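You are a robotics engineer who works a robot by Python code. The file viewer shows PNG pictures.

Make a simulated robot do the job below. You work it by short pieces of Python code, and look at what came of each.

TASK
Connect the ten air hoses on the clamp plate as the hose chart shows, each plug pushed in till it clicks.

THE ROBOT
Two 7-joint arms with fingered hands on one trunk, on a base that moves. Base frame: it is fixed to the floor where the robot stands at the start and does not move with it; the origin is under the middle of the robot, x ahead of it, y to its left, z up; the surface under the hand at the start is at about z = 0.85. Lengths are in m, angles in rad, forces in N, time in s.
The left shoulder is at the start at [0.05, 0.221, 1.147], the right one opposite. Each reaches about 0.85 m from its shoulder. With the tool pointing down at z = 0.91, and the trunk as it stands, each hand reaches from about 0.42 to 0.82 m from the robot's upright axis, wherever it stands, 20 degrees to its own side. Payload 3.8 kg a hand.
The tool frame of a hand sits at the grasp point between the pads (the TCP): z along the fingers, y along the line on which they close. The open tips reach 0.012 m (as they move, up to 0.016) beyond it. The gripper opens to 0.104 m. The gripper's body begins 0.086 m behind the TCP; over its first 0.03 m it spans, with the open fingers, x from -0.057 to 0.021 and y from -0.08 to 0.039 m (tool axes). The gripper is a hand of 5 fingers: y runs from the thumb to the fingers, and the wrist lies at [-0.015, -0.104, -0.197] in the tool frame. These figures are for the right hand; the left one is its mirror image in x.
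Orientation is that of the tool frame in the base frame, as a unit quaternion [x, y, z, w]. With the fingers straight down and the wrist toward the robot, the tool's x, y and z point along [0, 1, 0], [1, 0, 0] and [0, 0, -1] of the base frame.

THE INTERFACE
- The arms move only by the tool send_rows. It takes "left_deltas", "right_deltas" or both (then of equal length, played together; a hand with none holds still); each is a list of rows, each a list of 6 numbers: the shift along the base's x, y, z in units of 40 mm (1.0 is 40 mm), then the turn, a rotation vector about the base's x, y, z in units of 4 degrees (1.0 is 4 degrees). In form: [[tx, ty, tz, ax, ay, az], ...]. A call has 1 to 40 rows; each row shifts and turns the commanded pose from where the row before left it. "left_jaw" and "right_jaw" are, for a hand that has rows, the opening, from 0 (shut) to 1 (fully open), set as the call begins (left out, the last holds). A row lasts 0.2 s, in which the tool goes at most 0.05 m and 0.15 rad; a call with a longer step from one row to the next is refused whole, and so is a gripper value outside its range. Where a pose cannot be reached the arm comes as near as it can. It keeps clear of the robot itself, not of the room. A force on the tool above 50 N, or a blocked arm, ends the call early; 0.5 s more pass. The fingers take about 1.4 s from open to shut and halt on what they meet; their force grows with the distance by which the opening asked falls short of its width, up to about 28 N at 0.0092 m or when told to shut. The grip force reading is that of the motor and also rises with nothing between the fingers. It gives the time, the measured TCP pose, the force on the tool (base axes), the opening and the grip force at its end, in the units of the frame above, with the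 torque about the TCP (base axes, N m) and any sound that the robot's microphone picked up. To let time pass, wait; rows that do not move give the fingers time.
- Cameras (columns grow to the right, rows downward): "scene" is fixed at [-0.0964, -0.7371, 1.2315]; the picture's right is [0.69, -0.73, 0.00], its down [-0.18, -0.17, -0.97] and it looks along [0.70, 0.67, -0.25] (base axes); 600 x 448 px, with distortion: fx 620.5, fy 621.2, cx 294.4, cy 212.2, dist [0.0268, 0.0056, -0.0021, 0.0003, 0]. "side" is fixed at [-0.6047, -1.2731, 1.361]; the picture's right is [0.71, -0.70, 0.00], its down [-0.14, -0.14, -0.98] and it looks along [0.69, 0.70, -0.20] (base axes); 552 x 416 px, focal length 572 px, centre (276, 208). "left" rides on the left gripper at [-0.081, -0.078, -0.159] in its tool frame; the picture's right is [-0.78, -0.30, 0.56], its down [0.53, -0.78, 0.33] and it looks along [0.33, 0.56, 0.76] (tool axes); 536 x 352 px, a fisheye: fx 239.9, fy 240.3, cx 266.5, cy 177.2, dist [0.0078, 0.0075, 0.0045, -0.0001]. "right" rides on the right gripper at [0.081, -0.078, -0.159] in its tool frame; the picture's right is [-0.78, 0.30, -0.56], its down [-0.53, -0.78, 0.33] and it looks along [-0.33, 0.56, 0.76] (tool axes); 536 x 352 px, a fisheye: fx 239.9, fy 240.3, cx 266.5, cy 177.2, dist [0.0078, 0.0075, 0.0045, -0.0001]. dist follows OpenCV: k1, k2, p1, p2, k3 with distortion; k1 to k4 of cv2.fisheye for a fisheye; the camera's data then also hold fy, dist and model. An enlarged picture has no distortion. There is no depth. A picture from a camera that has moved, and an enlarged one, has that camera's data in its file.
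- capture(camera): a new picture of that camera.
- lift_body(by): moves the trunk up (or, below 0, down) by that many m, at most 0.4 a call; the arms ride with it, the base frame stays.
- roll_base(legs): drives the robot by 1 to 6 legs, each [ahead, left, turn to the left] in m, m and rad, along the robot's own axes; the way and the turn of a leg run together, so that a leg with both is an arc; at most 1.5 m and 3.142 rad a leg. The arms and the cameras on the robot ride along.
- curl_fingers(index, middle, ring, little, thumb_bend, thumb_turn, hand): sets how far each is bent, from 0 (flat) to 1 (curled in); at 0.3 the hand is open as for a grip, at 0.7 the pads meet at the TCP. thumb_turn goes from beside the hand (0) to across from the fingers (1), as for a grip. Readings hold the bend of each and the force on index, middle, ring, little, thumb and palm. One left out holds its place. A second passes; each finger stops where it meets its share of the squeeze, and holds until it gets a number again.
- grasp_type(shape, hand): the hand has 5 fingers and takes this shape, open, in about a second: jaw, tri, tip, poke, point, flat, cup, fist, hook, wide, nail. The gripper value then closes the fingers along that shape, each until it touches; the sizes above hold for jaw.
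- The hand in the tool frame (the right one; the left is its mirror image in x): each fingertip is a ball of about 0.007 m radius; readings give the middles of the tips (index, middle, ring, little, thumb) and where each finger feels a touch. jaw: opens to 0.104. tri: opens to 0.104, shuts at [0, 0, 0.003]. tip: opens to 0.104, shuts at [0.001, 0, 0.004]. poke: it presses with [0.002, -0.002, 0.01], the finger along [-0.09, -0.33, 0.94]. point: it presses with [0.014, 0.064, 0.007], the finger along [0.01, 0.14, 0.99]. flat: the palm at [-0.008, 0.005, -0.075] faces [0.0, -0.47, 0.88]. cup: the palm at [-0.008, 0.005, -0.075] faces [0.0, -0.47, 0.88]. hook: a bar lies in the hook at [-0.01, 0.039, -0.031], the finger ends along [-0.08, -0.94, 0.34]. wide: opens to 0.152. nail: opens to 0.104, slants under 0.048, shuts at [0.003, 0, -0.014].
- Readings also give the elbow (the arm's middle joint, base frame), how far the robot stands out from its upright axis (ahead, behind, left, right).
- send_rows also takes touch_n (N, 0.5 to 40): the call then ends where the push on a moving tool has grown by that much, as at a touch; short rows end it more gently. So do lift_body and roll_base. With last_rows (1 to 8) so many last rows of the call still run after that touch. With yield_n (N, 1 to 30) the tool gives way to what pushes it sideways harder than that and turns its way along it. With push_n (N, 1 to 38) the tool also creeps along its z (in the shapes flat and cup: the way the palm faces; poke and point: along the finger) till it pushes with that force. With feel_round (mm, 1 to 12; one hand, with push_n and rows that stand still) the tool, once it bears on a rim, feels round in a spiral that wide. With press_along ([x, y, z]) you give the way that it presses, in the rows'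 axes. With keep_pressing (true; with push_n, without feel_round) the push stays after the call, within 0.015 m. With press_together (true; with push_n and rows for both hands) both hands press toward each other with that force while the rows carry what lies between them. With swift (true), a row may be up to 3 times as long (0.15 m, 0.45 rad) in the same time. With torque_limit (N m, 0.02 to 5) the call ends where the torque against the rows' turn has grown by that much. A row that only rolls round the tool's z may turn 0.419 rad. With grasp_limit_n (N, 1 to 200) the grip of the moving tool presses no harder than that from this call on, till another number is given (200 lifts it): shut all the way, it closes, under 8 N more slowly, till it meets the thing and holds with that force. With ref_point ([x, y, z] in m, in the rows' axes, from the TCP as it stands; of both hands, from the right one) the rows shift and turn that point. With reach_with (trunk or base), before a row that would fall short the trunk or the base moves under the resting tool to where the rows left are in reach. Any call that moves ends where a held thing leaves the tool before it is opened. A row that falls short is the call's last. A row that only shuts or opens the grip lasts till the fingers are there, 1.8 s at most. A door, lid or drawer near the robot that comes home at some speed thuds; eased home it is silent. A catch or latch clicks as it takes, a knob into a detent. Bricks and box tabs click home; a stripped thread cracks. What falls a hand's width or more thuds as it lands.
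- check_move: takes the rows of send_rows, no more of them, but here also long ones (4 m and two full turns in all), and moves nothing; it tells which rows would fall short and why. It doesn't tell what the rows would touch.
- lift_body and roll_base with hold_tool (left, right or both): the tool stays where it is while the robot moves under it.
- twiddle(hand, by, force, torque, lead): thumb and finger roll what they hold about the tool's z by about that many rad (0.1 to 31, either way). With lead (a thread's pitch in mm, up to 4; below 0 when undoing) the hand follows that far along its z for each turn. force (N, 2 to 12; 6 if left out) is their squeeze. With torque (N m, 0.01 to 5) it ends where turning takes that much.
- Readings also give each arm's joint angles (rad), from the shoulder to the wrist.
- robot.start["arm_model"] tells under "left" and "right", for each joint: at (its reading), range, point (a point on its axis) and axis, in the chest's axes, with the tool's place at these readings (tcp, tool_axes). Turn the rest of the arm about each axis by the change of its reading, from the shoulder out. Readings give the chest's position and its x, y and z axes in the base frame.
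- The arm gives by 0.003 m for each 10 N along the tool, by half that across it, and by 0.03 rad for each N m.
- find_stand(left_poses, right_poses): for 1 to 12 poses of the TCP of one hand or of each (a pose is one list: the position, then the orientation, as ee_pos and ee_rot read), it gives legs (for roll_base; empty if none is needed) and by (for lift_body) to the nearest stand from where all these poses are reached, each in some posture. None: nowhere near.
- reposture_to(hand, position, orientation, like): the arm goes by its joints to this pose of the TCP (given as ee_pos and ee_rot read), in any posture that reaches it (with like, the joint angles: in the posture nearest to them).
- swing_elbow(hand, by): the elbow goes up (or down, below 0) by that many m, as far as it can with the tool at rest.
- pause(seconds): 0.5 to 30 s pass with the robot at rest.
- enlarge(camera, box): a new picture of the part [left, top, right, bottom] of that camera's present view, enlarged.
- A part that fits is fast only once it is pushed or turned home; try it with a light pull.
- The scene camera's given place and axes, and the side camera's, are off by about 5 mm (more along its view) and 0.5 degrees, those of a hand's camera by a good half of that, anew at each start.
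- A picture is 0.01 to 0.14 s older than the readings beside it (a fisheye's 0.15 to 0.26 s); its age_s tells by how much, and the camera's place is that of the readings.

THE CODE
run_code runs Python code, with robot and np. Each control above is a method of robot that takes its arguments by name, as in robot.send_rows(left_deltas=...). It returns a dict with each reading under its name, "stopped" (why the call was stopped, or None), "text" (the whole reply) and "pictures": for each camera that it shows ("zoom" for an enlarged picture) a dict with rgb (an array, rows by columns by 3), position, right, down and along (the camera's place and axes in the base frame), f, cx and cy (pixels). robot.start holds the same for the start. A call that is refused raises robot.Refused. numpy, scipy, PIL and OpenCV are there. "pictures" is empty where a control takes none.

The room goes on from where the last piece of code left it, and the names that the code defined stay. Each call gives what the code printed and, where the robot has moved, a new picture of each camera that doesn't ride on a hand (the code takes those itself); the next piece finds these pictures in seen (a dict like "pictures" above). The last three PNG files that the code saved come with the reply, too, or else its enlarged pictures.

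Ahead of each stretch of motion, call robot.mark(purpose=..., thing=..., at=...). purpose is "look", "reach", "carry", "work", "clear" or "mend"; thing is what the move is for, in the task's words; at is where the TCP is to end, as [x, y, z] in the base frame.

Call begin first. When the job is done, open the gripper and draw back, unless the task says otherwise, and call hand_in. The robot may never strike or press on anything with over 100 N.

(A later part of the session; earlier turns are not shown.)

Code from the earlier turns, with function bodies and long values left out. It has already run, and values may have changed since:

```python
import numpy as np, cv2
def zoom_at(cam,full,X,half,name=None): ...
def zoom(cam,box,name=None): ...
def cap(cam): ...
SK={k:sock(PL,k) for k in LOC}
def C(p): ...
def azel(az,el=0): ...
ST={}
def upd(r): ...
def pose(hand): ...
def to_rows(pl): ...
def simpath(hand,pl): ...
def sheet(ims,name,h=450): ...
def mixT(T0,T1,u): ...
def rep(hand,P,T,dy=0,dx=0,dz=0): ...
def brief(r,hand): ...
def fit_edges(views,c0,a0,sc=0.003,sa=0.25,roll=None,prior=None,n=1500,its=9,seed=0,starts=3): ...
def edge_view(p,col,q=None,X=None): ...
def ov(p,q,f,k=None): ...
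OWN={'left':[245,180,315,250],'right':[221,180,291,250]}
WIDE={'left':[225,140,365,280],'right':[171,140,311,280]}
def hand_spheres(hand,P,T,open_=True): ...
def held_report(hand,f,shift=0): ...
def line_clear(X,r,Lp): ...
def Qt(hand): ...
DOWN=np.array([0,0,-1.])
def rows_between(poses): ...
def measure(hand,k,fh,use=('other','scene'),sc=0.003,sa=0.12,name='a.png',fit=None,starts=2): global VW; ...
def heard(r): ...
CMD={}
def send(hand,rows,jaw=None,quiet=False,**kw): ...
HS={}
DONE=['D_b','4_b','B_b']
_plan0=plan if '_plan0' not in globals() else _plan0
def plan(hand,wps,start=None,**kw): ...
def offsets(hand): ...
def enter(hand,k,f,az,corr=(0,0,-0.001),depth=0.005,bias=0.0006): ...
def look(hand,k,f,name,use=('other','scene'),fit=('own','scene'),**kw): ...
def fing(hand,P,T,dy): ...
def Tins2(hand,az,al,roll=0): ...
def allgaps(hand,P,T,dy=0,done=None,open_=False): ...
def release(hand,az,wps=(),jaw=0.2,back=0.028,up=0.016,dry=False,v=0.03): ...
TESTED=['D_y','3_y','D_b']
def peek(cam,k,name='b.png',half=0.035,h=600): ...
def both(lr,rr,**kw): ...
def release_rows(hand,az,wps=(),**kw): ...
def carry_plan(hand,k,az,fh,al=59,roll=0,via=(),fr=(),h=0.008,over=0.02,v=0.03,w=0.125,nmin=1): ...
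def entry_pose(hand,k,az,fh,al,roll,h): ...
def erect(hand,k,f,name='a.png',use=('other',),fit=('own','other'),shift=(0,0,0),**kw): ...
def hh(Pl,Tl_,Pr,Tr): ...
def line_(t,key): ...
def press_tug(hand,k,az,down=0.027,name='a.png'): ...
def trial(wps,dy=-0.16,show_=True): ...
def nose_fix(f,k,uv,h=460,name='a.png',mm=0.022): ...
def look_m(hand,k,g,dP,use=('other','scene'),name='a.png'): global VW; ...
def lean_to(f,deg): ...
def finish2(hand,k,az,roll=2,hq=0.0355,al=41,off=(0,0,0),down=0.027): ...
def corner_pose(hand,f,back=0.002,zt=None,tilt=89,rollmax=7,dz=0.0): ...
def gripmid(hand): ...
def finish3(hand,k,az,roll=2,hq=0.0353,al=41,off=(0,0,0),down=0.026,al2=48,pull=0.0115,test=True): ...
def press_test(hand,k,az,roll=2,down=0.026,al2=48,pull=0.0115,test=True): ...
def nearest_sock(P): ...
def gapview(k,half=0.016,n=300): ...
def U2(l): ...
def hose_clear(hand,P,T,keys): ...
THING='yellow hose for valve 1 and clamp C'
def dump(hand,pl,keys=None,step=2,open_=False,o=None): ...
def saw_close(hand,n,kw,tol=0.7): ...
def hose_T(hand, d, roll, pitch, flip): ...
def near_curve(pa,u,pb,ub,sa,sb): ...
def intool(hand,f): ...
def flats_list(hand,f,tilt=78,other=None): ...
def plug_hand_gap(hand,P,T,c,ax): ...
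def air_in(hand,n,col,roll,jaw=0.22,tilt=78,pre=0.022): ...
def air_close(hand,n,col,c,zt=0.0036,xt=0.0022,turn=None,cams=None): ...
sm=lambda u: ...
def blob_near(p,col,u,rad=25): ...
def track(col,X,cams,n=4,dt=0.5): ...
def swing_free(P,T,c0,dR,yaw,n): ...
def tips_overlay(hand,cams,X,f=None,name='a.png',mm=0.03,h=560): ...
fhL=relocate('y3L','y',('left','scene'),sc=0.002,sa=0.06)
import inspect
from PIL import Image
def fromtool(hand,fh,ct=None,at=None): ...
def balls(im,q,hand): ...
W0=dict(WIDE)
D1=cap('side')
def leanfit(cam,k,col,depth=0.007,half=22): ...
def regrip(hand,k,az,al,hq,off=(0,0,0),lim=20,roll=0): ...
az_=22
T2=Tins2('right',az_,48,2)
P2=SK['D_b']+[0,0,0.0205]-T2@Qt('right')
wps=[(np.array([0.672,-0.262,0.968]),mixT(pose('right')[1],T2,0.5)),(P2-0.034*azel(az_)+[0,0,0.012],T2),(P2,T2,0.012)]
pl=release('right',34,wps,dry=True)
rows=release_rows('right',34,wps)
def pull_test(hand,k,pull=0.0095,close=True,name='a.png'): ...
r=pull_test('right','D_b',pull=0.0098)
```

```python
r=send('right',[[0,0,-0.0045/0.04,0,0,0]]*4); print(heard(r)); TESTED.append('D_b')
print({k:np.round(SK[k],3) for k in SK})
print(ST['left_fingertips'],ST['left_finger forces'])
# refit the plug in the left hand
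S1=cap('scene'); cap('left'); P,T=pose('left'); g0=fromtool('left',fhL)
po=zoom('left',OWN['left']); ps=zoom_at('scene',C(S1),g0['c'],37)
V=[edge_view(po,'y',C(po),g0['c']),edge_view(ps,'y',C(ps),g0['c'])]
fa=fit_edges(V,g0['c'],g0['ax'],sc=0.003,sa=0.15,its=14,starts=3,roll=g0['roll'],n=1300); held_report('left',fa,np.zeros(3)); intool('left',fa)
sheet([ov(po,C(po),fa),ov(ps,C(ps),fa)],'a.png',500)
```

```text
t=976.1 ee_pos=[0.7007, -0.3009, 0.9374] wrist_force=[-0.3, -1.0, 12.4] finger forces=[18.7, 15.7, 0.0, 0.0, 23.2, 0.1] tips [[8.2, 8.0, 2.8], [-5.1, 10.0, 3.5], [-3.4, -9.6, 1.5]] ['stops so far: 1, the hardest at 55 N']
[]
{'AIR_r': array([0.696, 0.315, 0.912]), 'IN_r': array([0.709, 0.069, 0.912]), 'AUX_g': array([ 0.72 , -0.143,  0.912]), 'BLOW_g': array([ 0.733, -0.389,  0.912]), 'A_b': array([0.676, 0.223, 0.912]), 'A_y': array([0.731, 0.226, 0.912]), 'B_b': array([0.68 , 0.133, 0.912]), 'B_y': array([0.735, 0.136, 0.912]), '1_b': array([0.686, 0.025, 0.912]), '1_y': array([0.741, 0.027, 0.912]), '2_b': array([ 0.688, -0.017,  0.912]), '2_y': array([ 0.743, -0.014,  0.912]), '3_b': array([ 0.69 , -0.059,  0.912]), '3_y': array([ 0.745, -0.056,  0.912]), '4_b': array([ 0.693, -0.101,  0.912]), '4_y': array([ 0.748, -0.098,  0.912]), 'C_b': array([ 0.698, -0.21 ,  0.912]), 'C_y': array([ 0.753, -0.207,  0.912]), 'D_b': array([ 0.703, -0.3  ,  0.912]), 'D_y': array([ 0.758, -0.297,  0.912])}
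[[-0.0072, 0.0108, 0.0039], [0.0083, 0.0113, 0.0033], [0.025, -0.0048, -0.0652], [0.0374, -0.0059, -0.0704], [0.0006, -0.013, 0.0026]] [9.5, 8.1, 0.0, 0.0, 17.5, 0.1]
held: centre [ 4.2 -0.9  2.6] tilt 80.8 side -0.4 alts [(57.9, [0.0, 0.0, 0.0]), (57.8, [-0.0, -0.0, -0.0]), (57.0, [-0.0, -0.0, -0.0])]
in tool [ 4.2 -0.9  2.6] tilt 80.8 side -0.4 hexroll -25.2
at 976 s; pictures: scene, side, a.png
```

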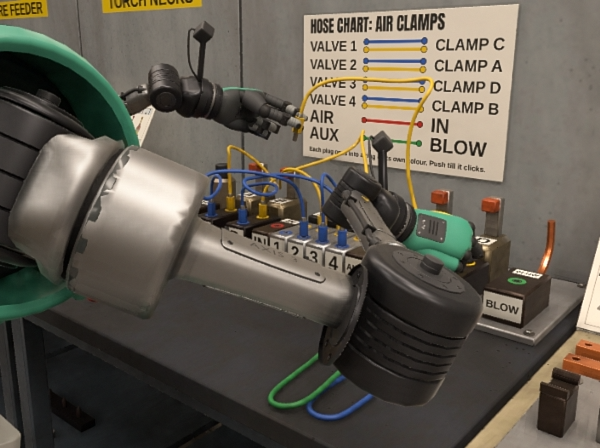

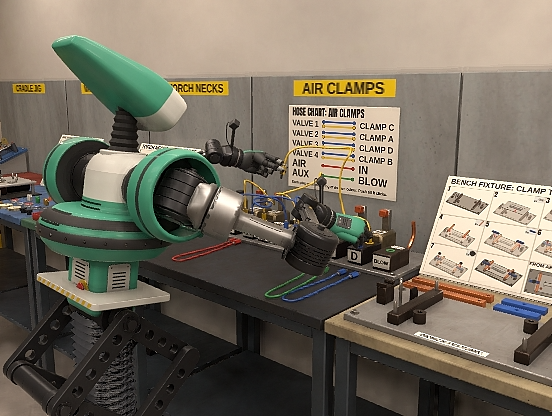

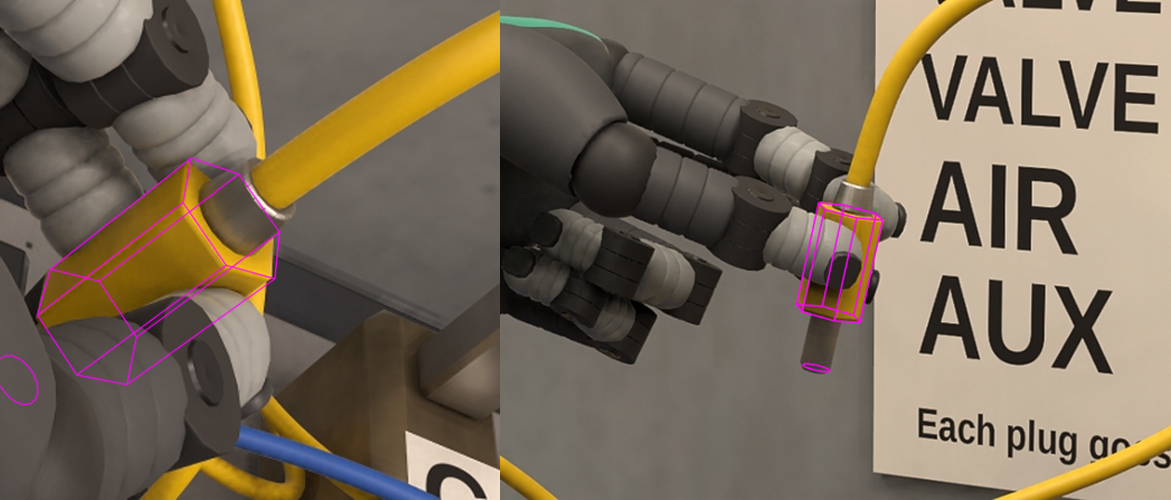

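```python
fhL=fa
print(list(HS))
for az_ in (-25,-35,-45,-55,-65):
  for al_,ro_ in ((56,4),(56,8),(60,4)):
    Pe,Te=entry_pose('left','1_y',az_,fhL,al_,ro_,-0.003); a=Te@fhL['at']
    T2=Tins2('left',az_,48,2); P2_=SK['1_y']+[0,0,0.0205]-T2@Qt('left')
    print(az_,al_,ro_,'lean',round(np.degrees(np.arccos(-a[2]))),'entry',allgaps('left',Pe,Te,0.002),hose_clear('left',Pe,Te,list(HS)),'test',allgaps('left',P2_,T2,0.006),hose_clear('left',P2_,T2,list(HS)))
fl=cap('left'); sheet([zoom('left',[150,170,400,350])],'a.png',700)
```

```text
['4Bb', '3Db', '3Dy', 'nozzle', '4By', '2Ab', '2Ay']
-25 56 4 lean 25 entry [ 4  5  8 12] [-38, 41, 47, 366, 46, -9, 12] test [ 7  8 16 20] [-31, 48, 59, 359, 44, -23, 22]
-25 56 8 lean 26 entry [ 5  6  6 11] [-34, 40, 47, 368, 49, -2, 11] test [ 7  8 16 20] [-31, 48, 59, 359, 44, -23, 22]
-25 60 4 lean 21 entry [ 5  2  9 13] [-38, 43, 48, 364, 46, 0, 13] test [ 7  8 16 20] [-31, 48, 59, 359, 44, -23, 22]
-35 56 4 lean 25 entry [ 3  5  7 13] [-19, 44, 48, 357, 41, -21, 13] test [ 7  8 17 24] [-18, 53, 62, 349, 38, -37, 25]
-35 56 8 lean 26 entry [ 4  6  6 13] [-25, 44, 48, 359, 45, -11, 12] test [ 7  8 17 24] [-18, 53, 62, 349, 38, -37, 25]
-35 60 4 lean 21 entry [ 4  2  8 15] [-15, 46, 49, 355, 41, -15, 14] test [ 7  8 17 24] [-18, 53, 62, 349, 38, -37, 25]
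-45 56 4 lean 25 entry [ 3  5  7 14] [-19, 48, 50, 347, 34, -43, 14] test [ 6  8 18 14] [-15, 57, 64, 341, 30, -27, 24]
-45 56 8 lean 26 entry [ 4  6  6 14] [-20, 48, 49, 350, 38, -35, 13] test [ 6  8 18 14] [-15, 57, 64, 341, 30, -27, 24]
-45 60 4 lean 21 entry [ 4  2  9 15] [-17, 49, 51, 340, 33, -42, 15] test [ 6  8 18 14] [-15, 57, 64, 341, 30, -27, 24]
-55 56 4 lean 25 entry [ 2  5  9 13] [-18, 50, 48, 316, 26, -13, 15] test [ 3  8 15  7] [-21, 61, 61, 321, 21, -1, 18]
-55 56 8 lean 26 entry [ 4  6  8 15] [-20, 50, 47, 319, 30, -22, 15] test [ 3  8 15  7] [-21, 61, 61, 321, 21, -1, 18]
-55 60 4 lean 21 entry [ 3  2 10 10] [-20, 50, 49, 306, 25, -14, 16] test [ 3  8 15  7] [-21, 61, 61, 321, 21, -1, 18]
-65 56 4 lean 25 entry [ 3  5 11  2] [-22, 51, 45, 285, 16, -17, 12] test [0 8 9 1] [-23, 65, 59, 292, 10, -6, 11]
-65 56 8 lean 26 entry [ 4  6 11  4] [-19, 51, 44, 287, 19, -20, 14] test [0 8 9 1] [-23, 65, 59, 292, 10, -6, 11]
-65 60 4 lean 21 entry [ 3  2  5 -3] [-19, 52, 47, 275, 15, -28, 15] test [0 8 9 1] [-23, 65, 59, 292, 10, -6, 11]
at 976 s; pictures: a.png
```

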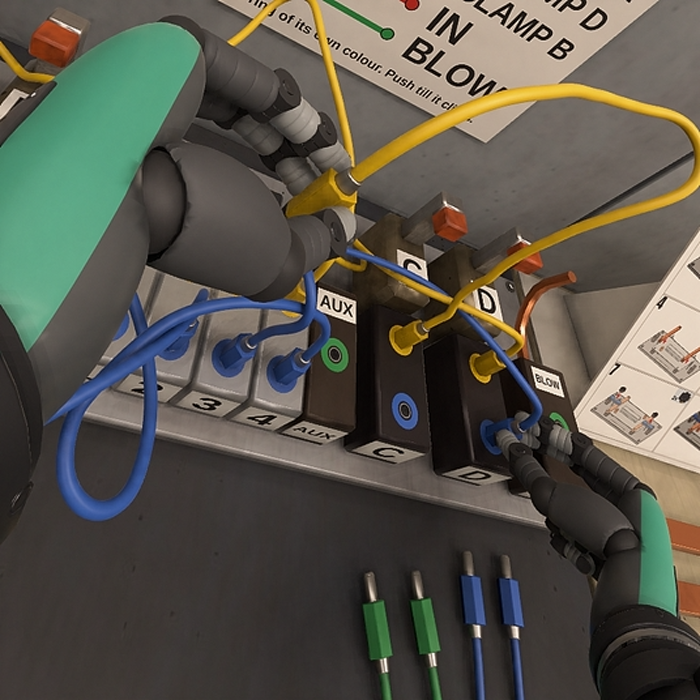

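```python
K='1_y'; AZ=-52
Pe,Te=entry_pose('left','1_y',AZ,fhL,56,8,0.009)
XL,rL=hand_spheres('left',Pe,Te,open_=False)
def sight(cam,X,spheres=(),skip=(),hoses=None):
    seg=np.array([X+(cam-X)*t for t in np.linspace(0.03,1,60)]); g=[]
    for Xs,rs in spheres: g.append(line_clear(Xs,rs,seg))
    pls=np.array([SK[k]+[0,0,z] for k in DONE if k not in skip for z in np.linspace(0.004,0.024,4)]); g.append(line_clear(pls,np.full(len(pls),0.008),seg))
    H=np.vstack([HS[k] for k in (hoses or HS) if k!='nozzle']); g.append(line_clear(H,np.full(len(H),0.003),seg))
    return np.round(1000*np.array(g)).astype(int)
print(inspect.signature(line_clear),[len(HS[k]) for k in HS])
res=[]
for x in (0.54,0.58,0.62,0.66):
  for y in (-0.26,-0.22,-0.18):
    for z in (0.96,1.0,1.04):
      for az_ in (20,35,50,65):
        for al_ in (45,65):
            T=Tins2('right',az_,al_,0); P=np.array([x,y,z]); cam=P+T@np.array([0.081,-0.078,-0.159]); X=SK[K]+[0,0,0.008]
            v=T.T@(X-cam); v/=np.linalg.norm(v); ang=np.degrees(np.arccos(v@np.array([-0.33,0.56,0.76]))); u=v@np.array([-0.78,0.30,-0.56]); w=v@np.array([-0.53,-0.78,0.33])
            if ang>55 or abs(np.radians(ang)*w/np.hypot(u,w)*240)>160: continue
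            s=sight(cam,X,[(XL,rL),hand_spheres('right',P,T)])
            res.append((min(s),x,y,z,az_,al_,np.round(cam,2).tolist(),round(ang),s.tolist(),round(float(np.linalg.norm(X-cam)),2)))
res.sort(key=lambda t:-t[0])
for r_ in res[:25]: print(r_)
```

```text
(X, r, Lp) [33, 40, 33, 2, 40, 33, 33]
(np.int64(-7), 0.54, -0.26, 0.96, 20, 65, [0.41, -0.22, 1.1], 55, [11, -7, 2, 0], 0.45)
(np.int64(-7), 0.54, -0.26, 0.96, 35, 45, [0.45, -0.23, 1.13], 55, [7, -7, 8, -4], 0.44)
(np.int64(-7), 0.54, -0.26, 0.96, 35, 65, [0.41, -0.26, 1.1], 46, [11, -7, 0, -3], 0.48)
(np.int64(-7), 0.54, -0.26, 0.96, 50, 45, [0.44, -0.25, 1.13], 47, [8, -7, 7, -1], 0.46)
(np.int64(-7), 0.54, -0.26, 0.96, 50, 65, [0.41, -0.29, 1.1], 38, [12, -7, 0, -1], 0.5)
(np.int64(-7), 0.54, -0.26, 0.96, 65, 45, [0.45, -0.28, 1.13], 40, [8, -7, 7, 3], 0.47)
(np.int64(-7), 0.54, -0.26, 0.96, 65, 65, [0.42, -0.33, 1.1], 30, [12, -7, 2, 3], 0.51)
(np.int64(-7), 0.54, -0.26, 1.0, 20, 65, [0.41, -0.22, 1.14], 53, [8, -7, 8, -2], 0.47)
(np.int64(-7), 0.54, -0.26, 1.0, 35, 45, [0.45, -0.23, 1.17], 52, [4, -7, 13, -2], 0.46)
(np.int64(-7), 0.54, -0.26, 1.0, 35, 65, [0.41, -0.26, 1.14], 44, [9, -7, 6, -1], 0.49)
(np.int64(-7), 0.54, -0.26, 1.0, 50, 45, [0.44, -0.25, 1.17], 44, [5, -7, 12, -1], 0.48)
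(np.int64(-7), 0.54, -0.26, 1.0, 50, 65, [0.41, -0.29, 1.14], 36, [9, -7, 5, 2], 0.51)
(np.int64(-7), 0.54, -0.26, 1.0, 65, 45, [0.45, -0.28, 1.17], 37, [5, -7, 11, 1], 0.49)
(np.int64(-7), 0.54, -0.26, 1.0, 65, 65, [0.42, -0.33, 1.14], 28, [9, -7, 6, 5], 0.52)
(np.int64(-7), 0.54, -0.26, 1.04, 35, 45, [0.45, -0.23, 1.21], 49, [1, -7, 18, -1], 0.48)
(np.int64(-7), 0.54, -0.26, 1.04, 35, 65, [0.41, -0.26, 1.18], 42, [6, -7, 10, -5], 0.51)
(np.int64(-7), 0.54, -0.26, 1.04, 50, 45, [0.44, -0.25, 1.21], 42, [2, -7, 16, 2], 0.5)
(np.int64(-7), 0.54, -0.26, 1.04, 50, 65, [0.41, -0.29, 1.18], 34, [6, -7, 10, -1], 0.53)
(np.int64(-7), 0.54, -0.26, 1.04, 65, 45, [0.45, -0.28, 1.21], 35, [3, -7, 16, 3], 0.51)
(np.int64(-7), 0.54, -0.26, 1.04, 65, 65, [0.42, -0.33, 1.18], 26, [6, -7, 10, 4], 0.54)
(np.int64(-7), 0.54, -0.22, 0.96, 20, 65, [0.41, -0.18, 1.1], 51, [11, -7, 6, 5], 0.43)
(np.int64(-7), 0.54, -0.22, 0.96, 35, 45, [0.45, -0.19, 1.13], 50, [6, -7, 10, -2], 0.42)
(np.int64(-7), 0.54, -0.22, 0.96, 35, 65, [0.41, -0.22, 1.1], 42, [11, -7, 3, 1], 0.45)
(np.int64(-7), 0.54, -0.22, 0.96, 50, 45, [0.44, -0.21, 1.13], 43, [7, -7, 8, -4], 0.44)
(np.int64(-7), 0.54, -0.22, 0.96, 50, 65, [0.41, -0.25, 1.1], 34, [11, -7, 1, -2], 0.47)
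at 976 s; pictures: none, as the robot has not moved
```

```python
def sight(cam,X,spheres=(),skip=(),hoses=None):
    seg=np.array([X+(cam-X)*t for t in np.linspace(0.02,0.87,80)]); g=[]
    for Xs,rs in spheres: g.append(line_clear(Xs,rs,seg))
    pls=np.array([SK[k]+[0,0,z] for k in DONE if k not in skip for z in np.linspace(0.004,0.024,4)]); g.append(line_clear(pls,np.full(len(pls),0.008),seg))
    H=np.vstack([HS[k] for k in (hoses or HS) if k!='nozzle']); H=np.vstack([H,(H[1:]+H[:-1])[np.linalg.norm(H[1:]-H[:-1],axis=1)<0.03]/2]); g.append(line_clear(H,np.full(len(H),0.003),seg))
    return np.round(1000*np.array(g)).astype(int)
res=[]
for x in (0.58,0.62,0.66,0.70):
  for y in (-0.24,-0.2,-0.16):
    for z in (0.98,1.02,1.06):
      for az_ in (35,50,65,80):
        for al_ in (45,65,80):
            T=Tins2('right',az_,al_,0); P=np.array([x,y,z]); cam=P+T@np.array([0.081,-0.078,-0.159]); X=SK[K]+[0,0,0.008]
            v=T.T@(X-cam); v/=np.linalg.norm(v); ang=np.degrees(np.arccos(v@np.array([-0.33,0.56,0.76]))); u=v@np.array([-0.78,0.30,-0.56]); w=v@np.array([-0.53,-0.78,0.33])
            if ang>55 or abs(np.radians(ang)*w/np.hypot(u,w)*240)>160: continue
            s=sight(cam,X,[(XL,rL),hand_spheres('right',P,T)])
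            res.append((int(min(s)),x,y,z,az_,al_,np.round(cam,2).tolist(),round(ang),s.tolist(),round(float(np.linalg.norm(X-cam)),2)))
res.sort(key=lambda t:-t[0])
for r_ in res[:25]: print(r_)
print('scene',sight(S1['position'],SK[K]+[0,0,0.008],[(XL,rL)]),'side',sight(D1['position'],SK[K]+[0,0,0.008],[(XL,rL)]))
```

```text
(7, 0.58, -0.24, 1.02, 65, 80, [0.45, -0.34, 1.13], 23, [9, 31, 7, 7], 0.51)
(7, 0.58, -0.24, 1.06, 65, 80, [0.45, -0.34, 1.17], 22, [7, 20, 11, 8], 0.53)
(7, 0.58, -0.2, 0.98, 80, 65, [0.48, -0.29, 1.12], 19, [8, 51, 9, 7], 0.46)
(7, 0.62, -0.2, 0.98, 65, 65, [0.5, -0.27, 1.12], 28, [7, 47, 11, 7], 0.43)
(7, 0.62, -0.2, 0.98, 65, 80, [0.49, -0.3, 1.09], 24, [10, 37, 7, 7], 0.44)
(7, 0.62, -0.2, 1.02, 65, 80, [0.49, -0.3, 1.13], 23, [7, 25, 11, 7], 0.46)
(7, 0.66, -0.2, 0.98, 50, 80, [0.51, -0.26, 1.09], 36, [9, 43, 8, 7], 0.41)
(7, 0.7, -0.16, 0.98, 50, 80, [0.55, -0.22, 1.09], 36, [7, 37, 12, 7], 0.35)
(6, 0.58, -0.24, 0.98, 65, 65, [0.46, -0.31, 1.12], 29, [9, 54, 7, 6], 0.48)
(6, 0.58, -0.24, 1.02, 65, 65, [0.46, -0.31, 1.16], 27, [6, 53, 11, 6], 0.5)
(6, 0.62, -0.24, 0.98, 50, 65, [0.49, -0.27, 1.12], 40, [7, 47, 10, 6], 0.44)
(6, 0.62, -0.24, 1.02, 50, 80, [0.47, -0.3, 1.13], 35, [8, 47, 9, 6], 0.47)
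(6, 0.62, -0.16, 0.98, 80, 65, [0.52, -0.25, 1.12], 17, [6, 46, 13, 6], 0.41)
(6, 0.66, -0.2, 1.02, 50, 80, [0.51, -0.26, 1.13], 35, [6, 44, 12, 7], 0.42)
(5, 0.58, -0.24, 0.98, 80, 45, [0.49, -0.28, 1.15], 32, [5, 51, 13, 7], 0.46)
(5, 0.58, -0.2, 1.02, 80, 65, [0.48, -0.29, 1.16], 16, [5, 41, 13, 8], 0.48)
(5, 0.58, -0.16, 0.98, 80, 80, [0.48, -0.29, 1.09], 10, [11, 18, 5, 6], 0.44)
(5, 0.58, -0.16, 1.02, 80, 80, [0.48, -0.29, 1.13], 8, [8, 5, 9, 6], 0.46)
(5, 0.62, -0.24, 0.98, 50, 80, [0.47, -0.3, 1.09], 36, [11, 50, 5, 6], 0.46)
(5, 0.62, -0.24, 1.06, 50, 80, [0.47, -0.3, 1.17], 34, [5, 42, 13, 6], 0.49)
(5, 0.62, -0.2, 1.06, 65, 80, [0.49, -0.3, 1.17], 23, [5, 15, 15, 6], 0.48)
(5, 0.66, -0.24, 0.98, 35, 65, [0.53, -0.24, 1.12], 51, [5, 40, 13, 7], 0.4)
(5, 0.66, -0.2, 0.98, 50, 65, [0.53, -0.23, 1.12], 39, [5, 41, 14, 7], 0.39)
(5, 0.66, -0.16, 0.98, 65, 80, [0.53, -0.26, 1.09], 24, [8, 30, 10, 5], 0.39)
(5, 0.66, -0.16, 1.02, 65, 80, [0.53, -0.26, 1.13], 24, [5, 19, 15, 5], 0.41)
scene [15 -7  0] side [17 -7  4]
at 976 s; pictures: none, as the robot has not moved
```

```python
Tv=Tins2('right',54,65,0); Pv=np.array([0.632,-0.212,0.975])
rr=release_rows('right',22,[(Pv,Tv)]); plr=release('right',22,[(Pv,Tv)],dry=True)
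print(len(rr),[allgaps('right',p_,t_,0.008).tolist() for p_,t_ in plr[0]])
print(Pe,pose('left')[0])
pll=carry_plan('left',K,AZ,fhL,al=56,roll=8,via=[(0.712,0.012,1.03),(0.728,0.017,0.985)],fr=[0.7,1.0],h=0.009,over=0.012,v=0.022)
tipt=fhL['ct']+0.028*fhL['at']
for p_,t_ in pll[0]:
    Xf,rf=fing('left',p_,t_,0.002); pg=np.array([p_+t_@(fhL['ct']+s*fhL['at']) for s in np.linspace(-0.02,0.026,8)])
    print(np.round(p_,3),allgaps('left',p_,t_,0.002),'hand',hose_clear('left',p_,t_,['4Bb','2Ab','2Ay','4By']),'fing',[int(1000*line_clear(Xf,rf,HS[k_])) for k_ in ['4Bb','2Ab','2Ay']],'plug',[int(1000*line_clear(pg,np.full(8,0.007),HS[k_])) for k_ in ['4Bb','2Ab','2Ay']])
o=simpath('left',pll); print(np.round(o[-1][0],2),max(x[1] for x in o), hh(*pll[0][-1],Pv,Tv))
print(np.round(HS['4Bb'][::3],3)); print(np.round(HS['2Ab'][::3],3))
```

```text
11 [[12, 18, 0, 3], [19, 26, 6, 5], [27, 36, 15, 10], [32, 45, 24, 17], [37, 53, 34, 27], [45, 59, 45, 42], [48, 65, 57, 51], [52, 68, 65, 59], [54, 68, 68, 63]]
[0.74753647 0.01205354 0.95089132] [ 0.6747 -0.0153  1.1153]
[ 0.677 -0.014  1.11 ] [167 163 140 124] hand [73, 55, 106, 86] fing [82, 80, 106] plug [59, 56, 104]
[ 0.683 -0.009  1.096] [154 152 130 114] hand [65, 47, 92, 78] fing [78, 71, 91] plug [57, 45, 89]
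[ 0.691 -0.003  1.077] [136 135 116  98] hand [50, 39, 72, 72] fing [76, 60, 71] plug [56, 34, 70]
[0.7   0.003 1.058] [120 119 100  83] hand [32, 36, 52, 69] fing [62, 53, 51] plug [41, 29, 52]
[0.708 0.009 1.039] [104 102  84  66] hand [15, 24, 33, 55] fing [50, 50, 32] plug [31, 30, 37]
[0.715 0.013 1.02 ] [89 84 67 50] hand [0, 12, 16, 44] fing [41, 52, 15] plug [30, 36, 26]
[0.723 0.015 1.   ] [68 66 51 38] hand [-7, 0, 3, 38] fing [29, 55, 2] plug [39, 40, 15]
[0.733 0.015 0.981] [47 48 33 21] hand [-14, -12, -6, 35] fing [21, 61, -7] plug [53, 46, 2]
[0.743 0.013 0.965] [29 32 16  9] hand [-12, -22, -1, 32] fing [21, 67, -1] plug [68, 52, -2]
[0.747 0.012 0.955] [17 22  7  6] hand [-23, -28, 4, 32] fing [24, 70, 3] plug [76, 55, 3]
[0.748 0.012 0.951] [13 18  6  6] hand [-21, -31, 6, 32] fing [24, 70, 7] plug [78, 55, 5]
[ 1.06  0.59 -0.97  1.49  0.2  -0.75  1.97] 3.637720500861712e-05 0.20928724706196492
[[ 0.68   0.133  0.945]
 [ 0.686  0.115  0.982]
 [ 0.689  0.073  0.995]
 [ 0.669  0.034  0.992]
 [ 0.629  0.018  0.988]
 [ 0.589  0.015  1.003]
 [ 0.578 -0.007  1.035]
 [ 0.609 -0.036  1.042]
 [ 0.648 -0.053  1.031]
 [ 0.68  -0.074  1.009]
 [ 0.692 -0.097  0.974]]
[[ 0.688 -0.017  0.945]
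 [ 0.68  -0.012  0.989]
 [ 0.65   0.004  1.019]
 [ 0.611  0.025  1.032]
 [ 0.57   0.047  1.036]
 [ 0.539  0.073  1.015]
 [ 0.554  0.093  0.98 ]
 [ 0.597  0.111  0.981]
 [ 0.632  0.138  0.996]
 [ 0.655  0.178  0.996]
 [ 0.672  0.215  0.972]]
at 976 s; pictures: none, as the robot has not moved
```

```python
P,T=pose('left')
pll=plan('left',[(np.array([0.708,0.014,1.02]),mixT(T,Te,0.75)),(np.array([0.719,0.022,0.968]),Te),(Pe+[-0.006,0.002,0.005],Te,0.016),(Pe,Te,0.01)],v=0.024,w=0.1,blend=0.02)
for p_,t_ in pll[0]:
    Xf,rf=fing('left',p_,t_,0.002); pg=np.array([p_+t_@(fhL['ct']+s*fhL['at']) for s in np.linspace(-0.02,0.026,8)])
    print(np.round(p_,3),allgaps('left',p_,t_,0.002),'hand',hose_clear('left',p_,t_,['4Bb','2Ab','2Ay','4By']),'fing',[int(1000*line_clear(Xf,rf,HS[k_])) for k_ in ['4Bb','2Ab','2Ay']],'plug',[int(1000*line_clear(pg,np.full(8,0.007),HS[k_])) for k_ in ['4Bb','2Ab','2Ay']],round(pg[-1][2],3))
o=simpath('left',pll); print(np.round(o[-1][0],2),max(x[1] for x in o))
```

```text
[ 0.677 -0.014  1.11 ] [167 163 140 124] hand [73, 54, 106, 86] fing [82, 80, 106] plug [59, 55, 104] 1.08
[ 0.682 -0.009  1.095] [154 152 130 114] hand [64, 45, 92, 80] fing [77, 69, 91] plug [56, 44, 90] 1.065
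[ 0.689 -0.003  1.076] [137 134 114  96] hand [48, 36, 72, 74] fing [74, 57, 71] plug [54, 31, 71] 1.046
[0.695 0.003 1.056] [121 116  97  80] hand [30, 32, 53, 72] fing [57, 48, 52] plug [37, 24, 54] 1.026
[0.702 0.009 1.036] [107  98  80  63] hand [11, 20, 35, 59] fing [44, 45, 34] plug [25, 26, 41] 1.007
[0.708 0.014 1.016] [88 80 62 45] hand [-6, 8, 21, 49] fing [33, 46, 20] plug [24, 31, 32] 0.987
[0.713 0.018 0.995] [68 60 45 31] hand [-8, -4, 10, 44] fing [20, 49, 9] plug [32, 34, 24] 0.966
[0.719 0.02  0.976] [49 43 34 23] hand [-7, -14, 8, 42] fing [9, 53, 7] plug [42, 37, 16] 0.948
[0.728 0.019 0.964] [34 31 26 21] hand [-13, -22, 8, 39] fing [7, 58, 8] plug [54, 42, 9] 0.935
[0.739 0.015 0.957] [22 24 14 12] hand [-20, -27, 7, 35] fing [15, 65, 7] plug [67, 49, 3] 0.928
[0.746 0.013 0.952] [16 19  7  7] hand [-21, -30, 7, 33] fing [22, 69, 6] plug [75, 54, 4] 0.924
[0.748 0.012 0.951] [13 18  6  6] hand [-21, -31, 6, 32] fing [24, 70, 7] plug [78, 55, 5] 0.922
[ 1.06  0.59 -0.97  1.49  0.2  -0.75  1.97] 0.00017601708267888635
at 976 s; pictures: none, as the robot has not moved
```

```python
WIDE.update(W0)
robot.mark(purpose='carry',thing=THING,at=list(map(float,Pe)))
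r=both(to_rows(pll),rr,right_jaw=0.22); print(r['stopped'],heard(r))
if not r['stopped']: CMD['left']=pll[0][-1]
S1=cap('scene'); D1=cap('side')
f=look('left',K,fhL,'a.png',use=('other','scene'),fit=('own','other'))
Image.fromarray(np.hstack([cap('left')['rgb'],cap('right')['rgb']])).save('b.png')
```

```text
t=979.5 ee_pos=[0.749, 0.0131, 0.9501] wrist_force=[-1.4, 1.0, 2.4] finger forces=[9.5, 8.4, 0.1, 0.0, 18.2, 0.0] tips [[-7.9, 10.1, 3.5], [8.3, 11.3, 3.3], [0.2, -13.4, 2.4]] ['stops so far: 1, the hardest at 55 N']
t=979.5 ee_pos=[0.6313, -0.2129, 0.9748] wrist_force=[0.0, -0.9, -0.3] finger forces=[0.0, 0.0, 0.0, 0.1, 0.1, 0.0] tips [[9.4, 18.7, 4.1], [-8.8, 18.9, 3.0], [-0.1, -18.6, 2.7]] ['stops so far: 1, the hardest at 55 N']
None []
held: centre [ 4.7 -3.1  2.5] tilt 77.5 side 0.8 alts [(16.5, [0.0, 0.0, 0.0]), (16.4, [-0.0, 0.0, -0.0])]
own shift [-0.9  0.2] 239 other [-0.6  0.4] 694 | tip - socket (mm) [ 3.6 -5.3  8. ] lean (deg) [-6.7 21.9]
at 980 s; pictures: scene, side, a.png, b.png
```

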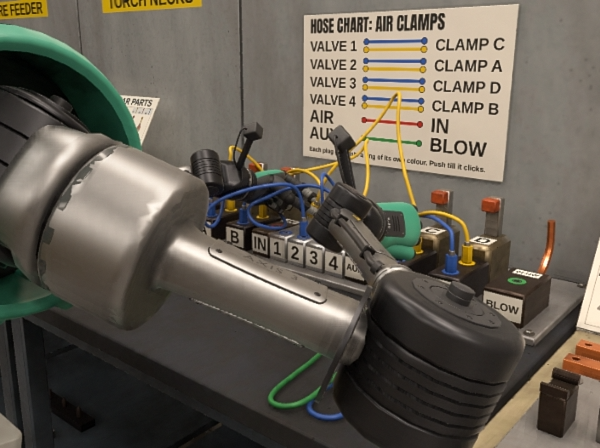

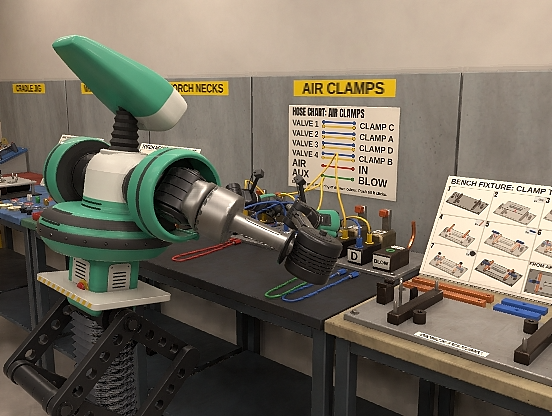

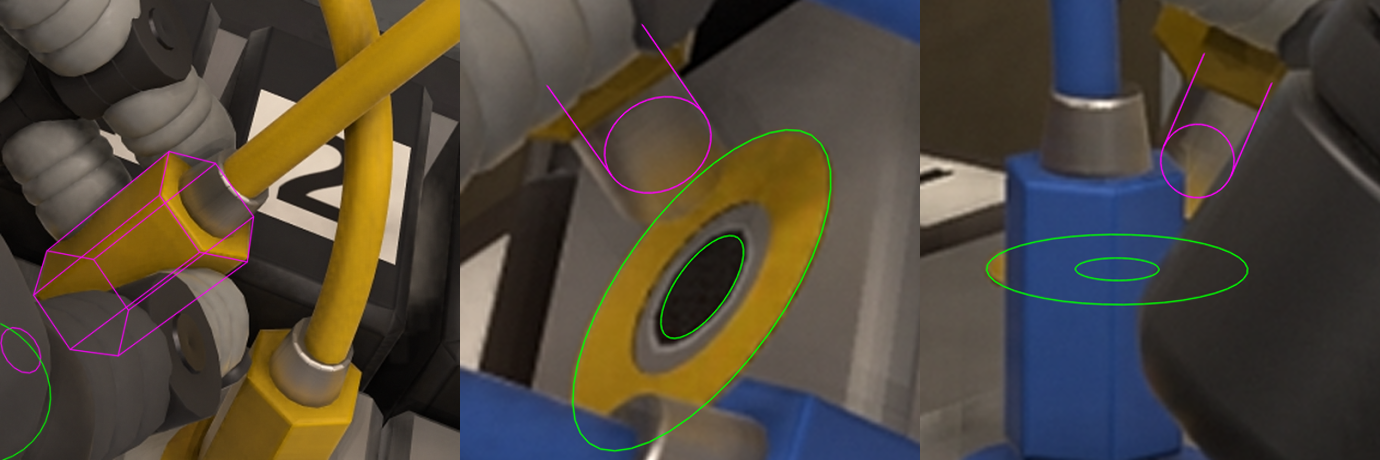

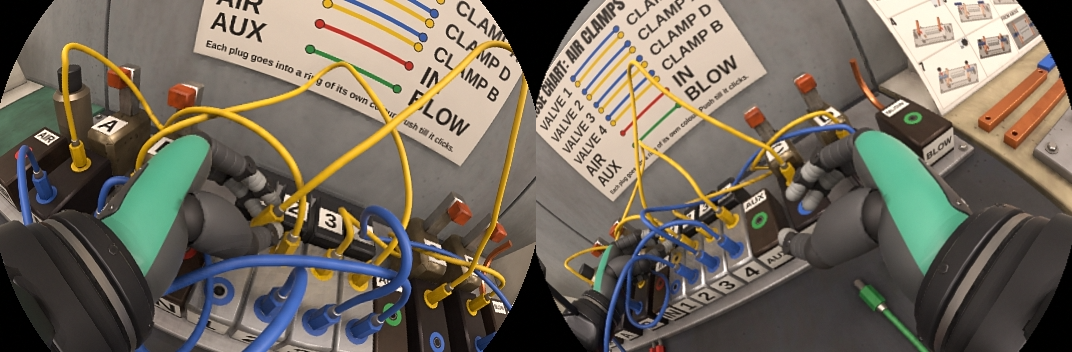

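```python
g=nose_fix(f,K,{'other':(203,170),'scene':(271,178)},h=460)
print(np.round(1000*(fromtool('left',fhL)['tip']-SK[K]),1))
```

```text
tip - socket [ 2.1 -5.5  6.7] [0.0004 0.0004]
[ 3.  -2.8  8.3]
at 980 s; pictures: a.png
```

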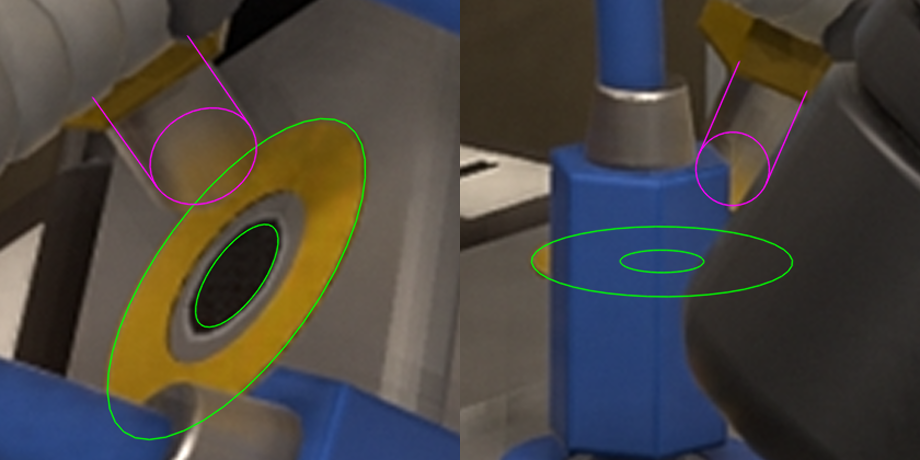

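```python
P_0=pose('left')[0].copy()
r=enter('left',K,g,AZ,corr=(0,0,0),depth=0.004)
dP=pose('left')[0]-P_0; print(heard(r),ST['left_ft_torque'],np.round(1000*dP,1))
S1=cap('scene')
g1=look_m('left',K,g,dP,use=('other','scene'))
```

```text
t=981.2 ee_pos=[0.746, 0.0187, 0.9398] wrist_force=[-1.3, -0.6, 3.4] finger forces=[9.0, 9.3, 0.0, 0.0, 18.7, 0.0] tips [[-7.9, 10.1, 3.5], [8.8, 10.7, 4.0], [0.2, -13.4, 2.4]] ['stops so far: 1, the hardest at 55 N']
[] [0.16, 0.09, 0.04] [ -3.    5.6 -10.3]
predicted tip - socket [-0.9  0.1 -3.6]
at 982 s; pictures: scene, side, a.png
```

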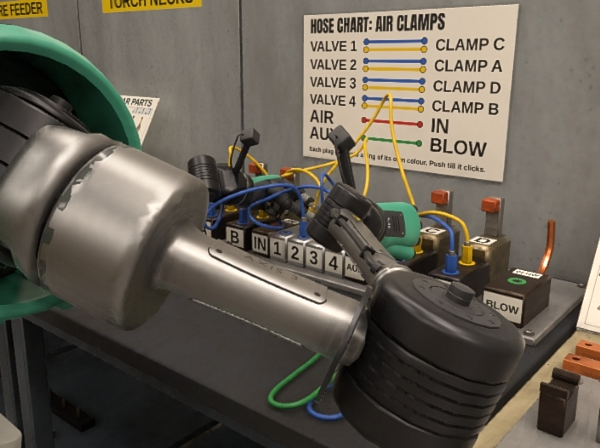

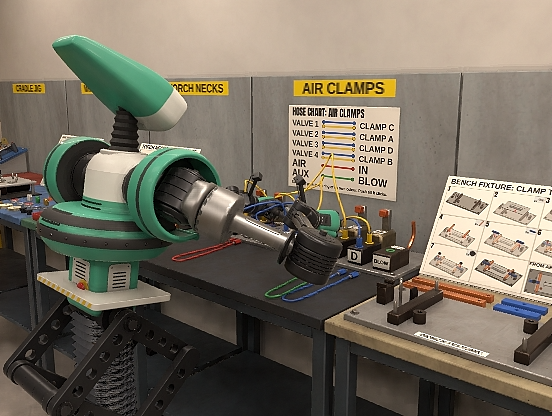

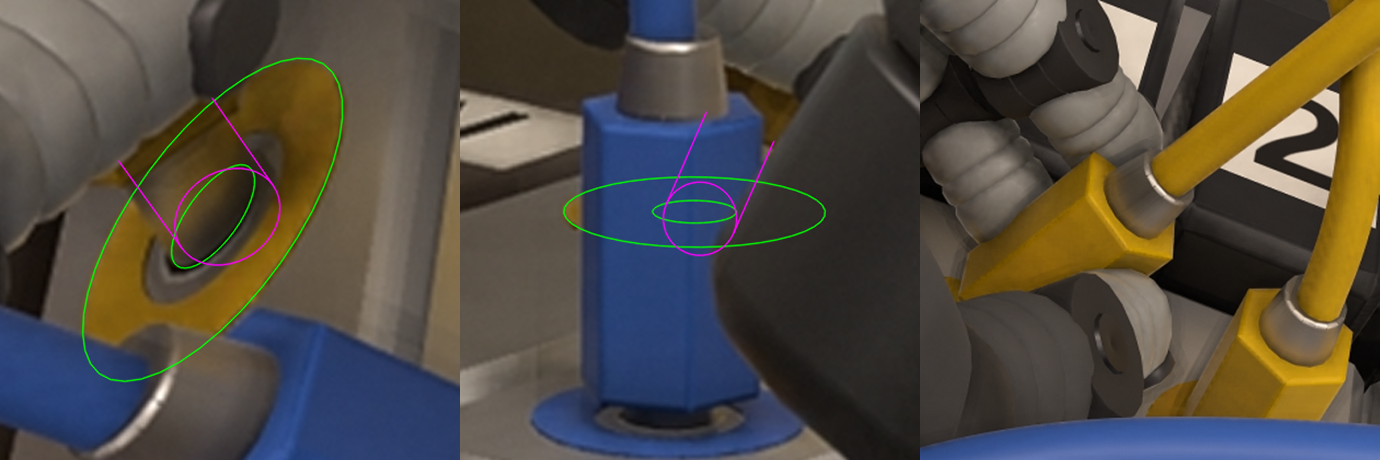

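```python
P_0=pose('left')[0].copy()
f2=erect('left',K,g1,'a.png')
print(np.round(1000*(pose('left')[0]-P_0),1))
```

```text
t=983.5 ee_pos=[0.7431, 0.0285, 0.9368] wrist_force=[-0.5, -3.2, 10.8] finger forces=[11.4, 7.7, 0.1, 0.1, 19.9, 0.0] tips [[-9.4, 12.8, 6.0], [8.9, 7.9, 3.3], [-5.6, -11.9, 3.0]] ['stops so far: 1, the hardest at 55 N']
[-0.14, -0.08, 0.01] [[-0.0109, 0.0093, 0.0048], [0.0059, 0.0041, 0.009], None, None, [-0.0047, -0.0068, 0.0041]] []
held: centre [-2.7 -1.6  4.7] tilt 57.0 side -13.9 alts [(48.0, [0.0, 0.0, 0.0]), (47.6, [-0.0, -0.0, 0.0])]
own shift [0. 0.] 341 other [-1.4  0.7] 715 | tip - socket (mm) [ 0.1  0.3 -3. ] lean (deg) [-8.6  9. ]
[-2.9  9.8 -3. ]
at 984 s; pictures: scene, side, a.png
```

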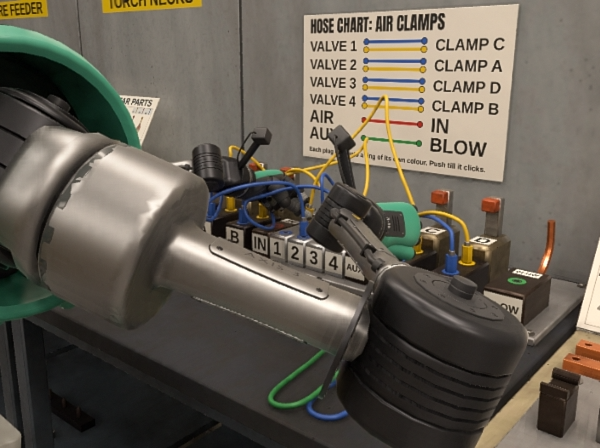

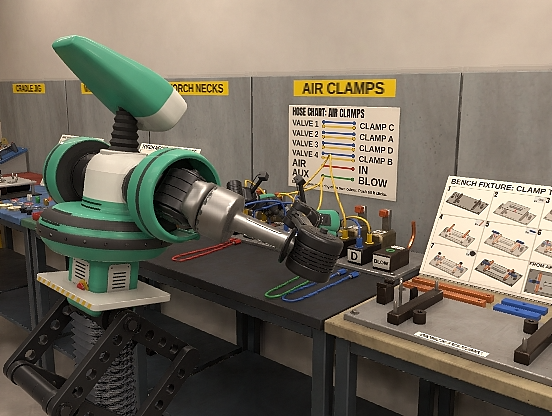

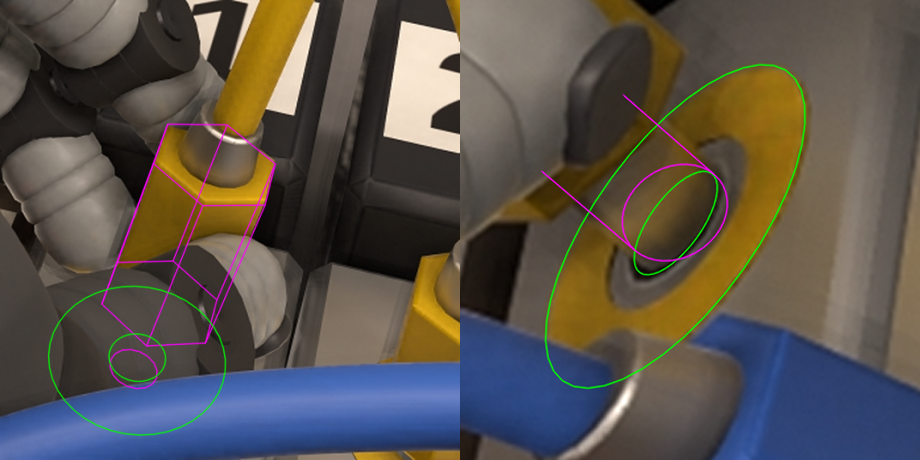

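```python
P_0=pose('left')[0].copy()
rows=[[*map(float,np.array(d)/1000/0.04),0,0,0] for d in ((-2.0,2.0,0),(-2.0,2.0,0),(-1.8,1.6,-0.5),(0.6,-0.6,-0.5))]
r=send('left',rows); print(heard(r),r.get('left_touch'),np.round(1000*(pose('left')[0]-P_0),1))
P,T=pose('left'); f0=dict(f2); f0['at']=T.T@DOWN; f0['ct']=T.T@(SK[K]+[0,0,0.022]-P)
f3=look('left',K,f0,'a.png',use=('other',),fit=('own','other'))
```

```text
t=984.6 ee_pos=[0.7372, 0.0328, 0.9332] wrist_force=[1.5, -3.2, 6.1] finger forces=[11.2, 8.4, 0.1, 0.1, 20.1, 0.1] tips [[-9.4, 12.8, 6.0], [8.7, 8.0, 4.6], [-6.0, -10.6, 2.3]] ['stops so far: 1, the hardest at 55 N']
[] [[-0.0096, 0.009, 0.0033], [0.0042, 0.0058, 0.0104], None, None, [-0.0065, -0.0073, 0.0037]] [-5.9  4.3 -3.6]
held: centre [-4.1  0.9  6.9] tilt 47.0 side -13.5 alts [(50.8, [0.0, 0.0, 0.0]), (50.5, [0.0, -0.0, 0.0])]
own shift [0.5 0.4] 402 other [-0.2  2.6] 802 | tip - socket (mm) [ 0.2  0.4 -7.3] lean (deg) [-2.5  2. ]
at 985 s; pictures: scene, side, a.png
```

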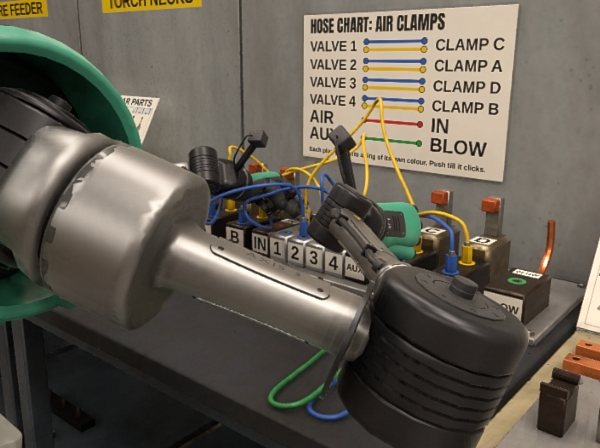

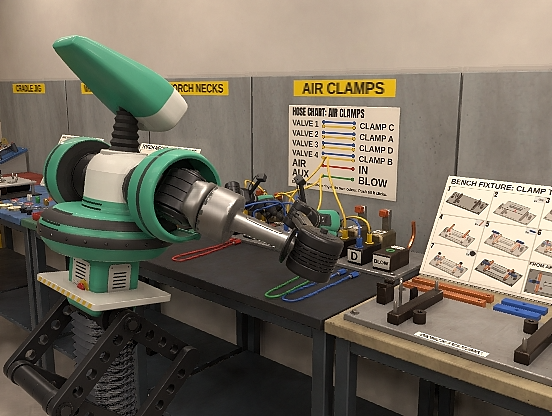

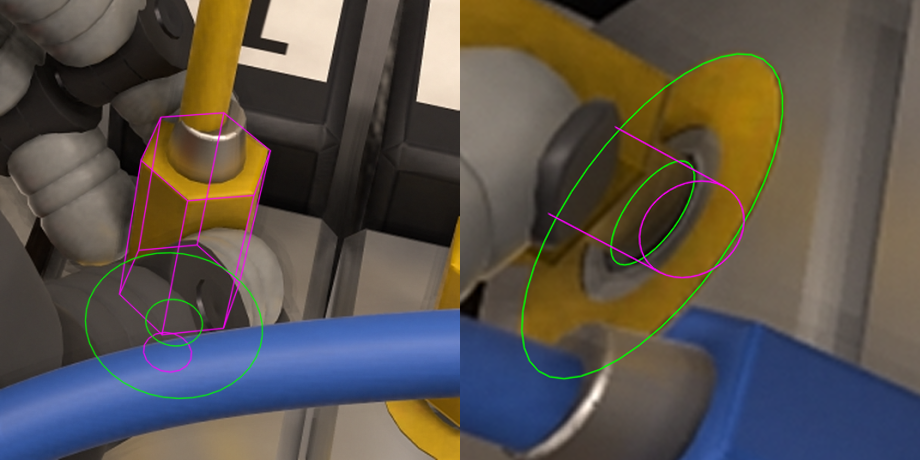

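```python
def regrip_open(hand,k,az,al=41,hq=0.0353,roll=2,off=(0,0,0)):
    T2=Tins2(hand,az,al,roll); P2=SK[k]+[0,0,hq]-T2@Qt(hand)+np.array(off); P,T=pose(hand); Pc,Tc=CMD[hand]
    robot.mark(purpose='work',thing=THING,at=list(map(float,P2)))
    return send(hand,rows_between([(Pc,Tc),(P,T),(P,T)])+to_rows(_plan0(hand,[(P2,T2)],v=0.008,w=0.08,start=(P,T))),jaw=0.2)
def standing(hand,k,f,depth=0.007,use=('other',),fit=('own','other'),name='a.png'):
    P,T=pose(hand); f0=dict(f); f0['at']=T.T@DOWN; f0['ct']=T.T@(SK[k]+[0,0,0.028-depth]-P)
    g=measure(hand,k,f0,use=use,fit=fit,name=None); top=g['c']-0.015*g['ax']+g['d']
    print('collar - socket',np.round(1000*(top-SK[k]),1),'collar - grip point',np.round(1000*(top-P-T@Qt(hand)),1)); sheet(g['ims'],name,460); g['off']=top-P-T@Qt(hand); return g
def shut(hand,lim=22,off=None):
    if off is not None and np.linalg.norm(off)>0.0012: send(hand,[[*map(float,np.array(off)/0.04),0,0,0]],quiet=True)
    r=send(hand,[[0]*6]*2,jaw=0.0,grasp_limit_n=lim)
    if ST[hand+'_finger forces'][4]<8: r=upd(robot.pause(seconds=0.8)); brief(r,hand)
    print(r.get(hand+'_touch'),offsets(hand) if r.get(hand+'_touch') else None); return r
AZ=-49
r=regrip_open('left',K,AZ); g=standing('left',K,f3)
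```

```text
t=986.6 ee_pos=[0.7418, 0.0283, 0.949] wrist_force=[-0.5, 0.4, 0.6] finger forces=[0.1, 0.0, 0.0, 0.1, 0.0, 0.1] tips [[-9.3, 18.0, 4.4], [9.4, 17.5, 3.5], [-0.4, -18.4, 2.6]] ['stops so far: 1, the hardest at 55 N']
held: centre [11.1  0.1 15.1] tilt 43.6 side -2.9 alts [(48.1, [0.0, 0.0, 0.0]), (48.0, [-0.0, -0.1, 0.0])]
own shift [0.9 0.1] 445 other [-1.7 -0.8] 681 | tip - socket (mm) [ 0.2  0.6 -8.3] lean (deg) [-2.5  1.2]
collar - socket [ 2.9 -0.2 33.6] collar - grip point [ 0.9  1.  -1. ]
at 987 s; pictures: scene, side, a.png
```

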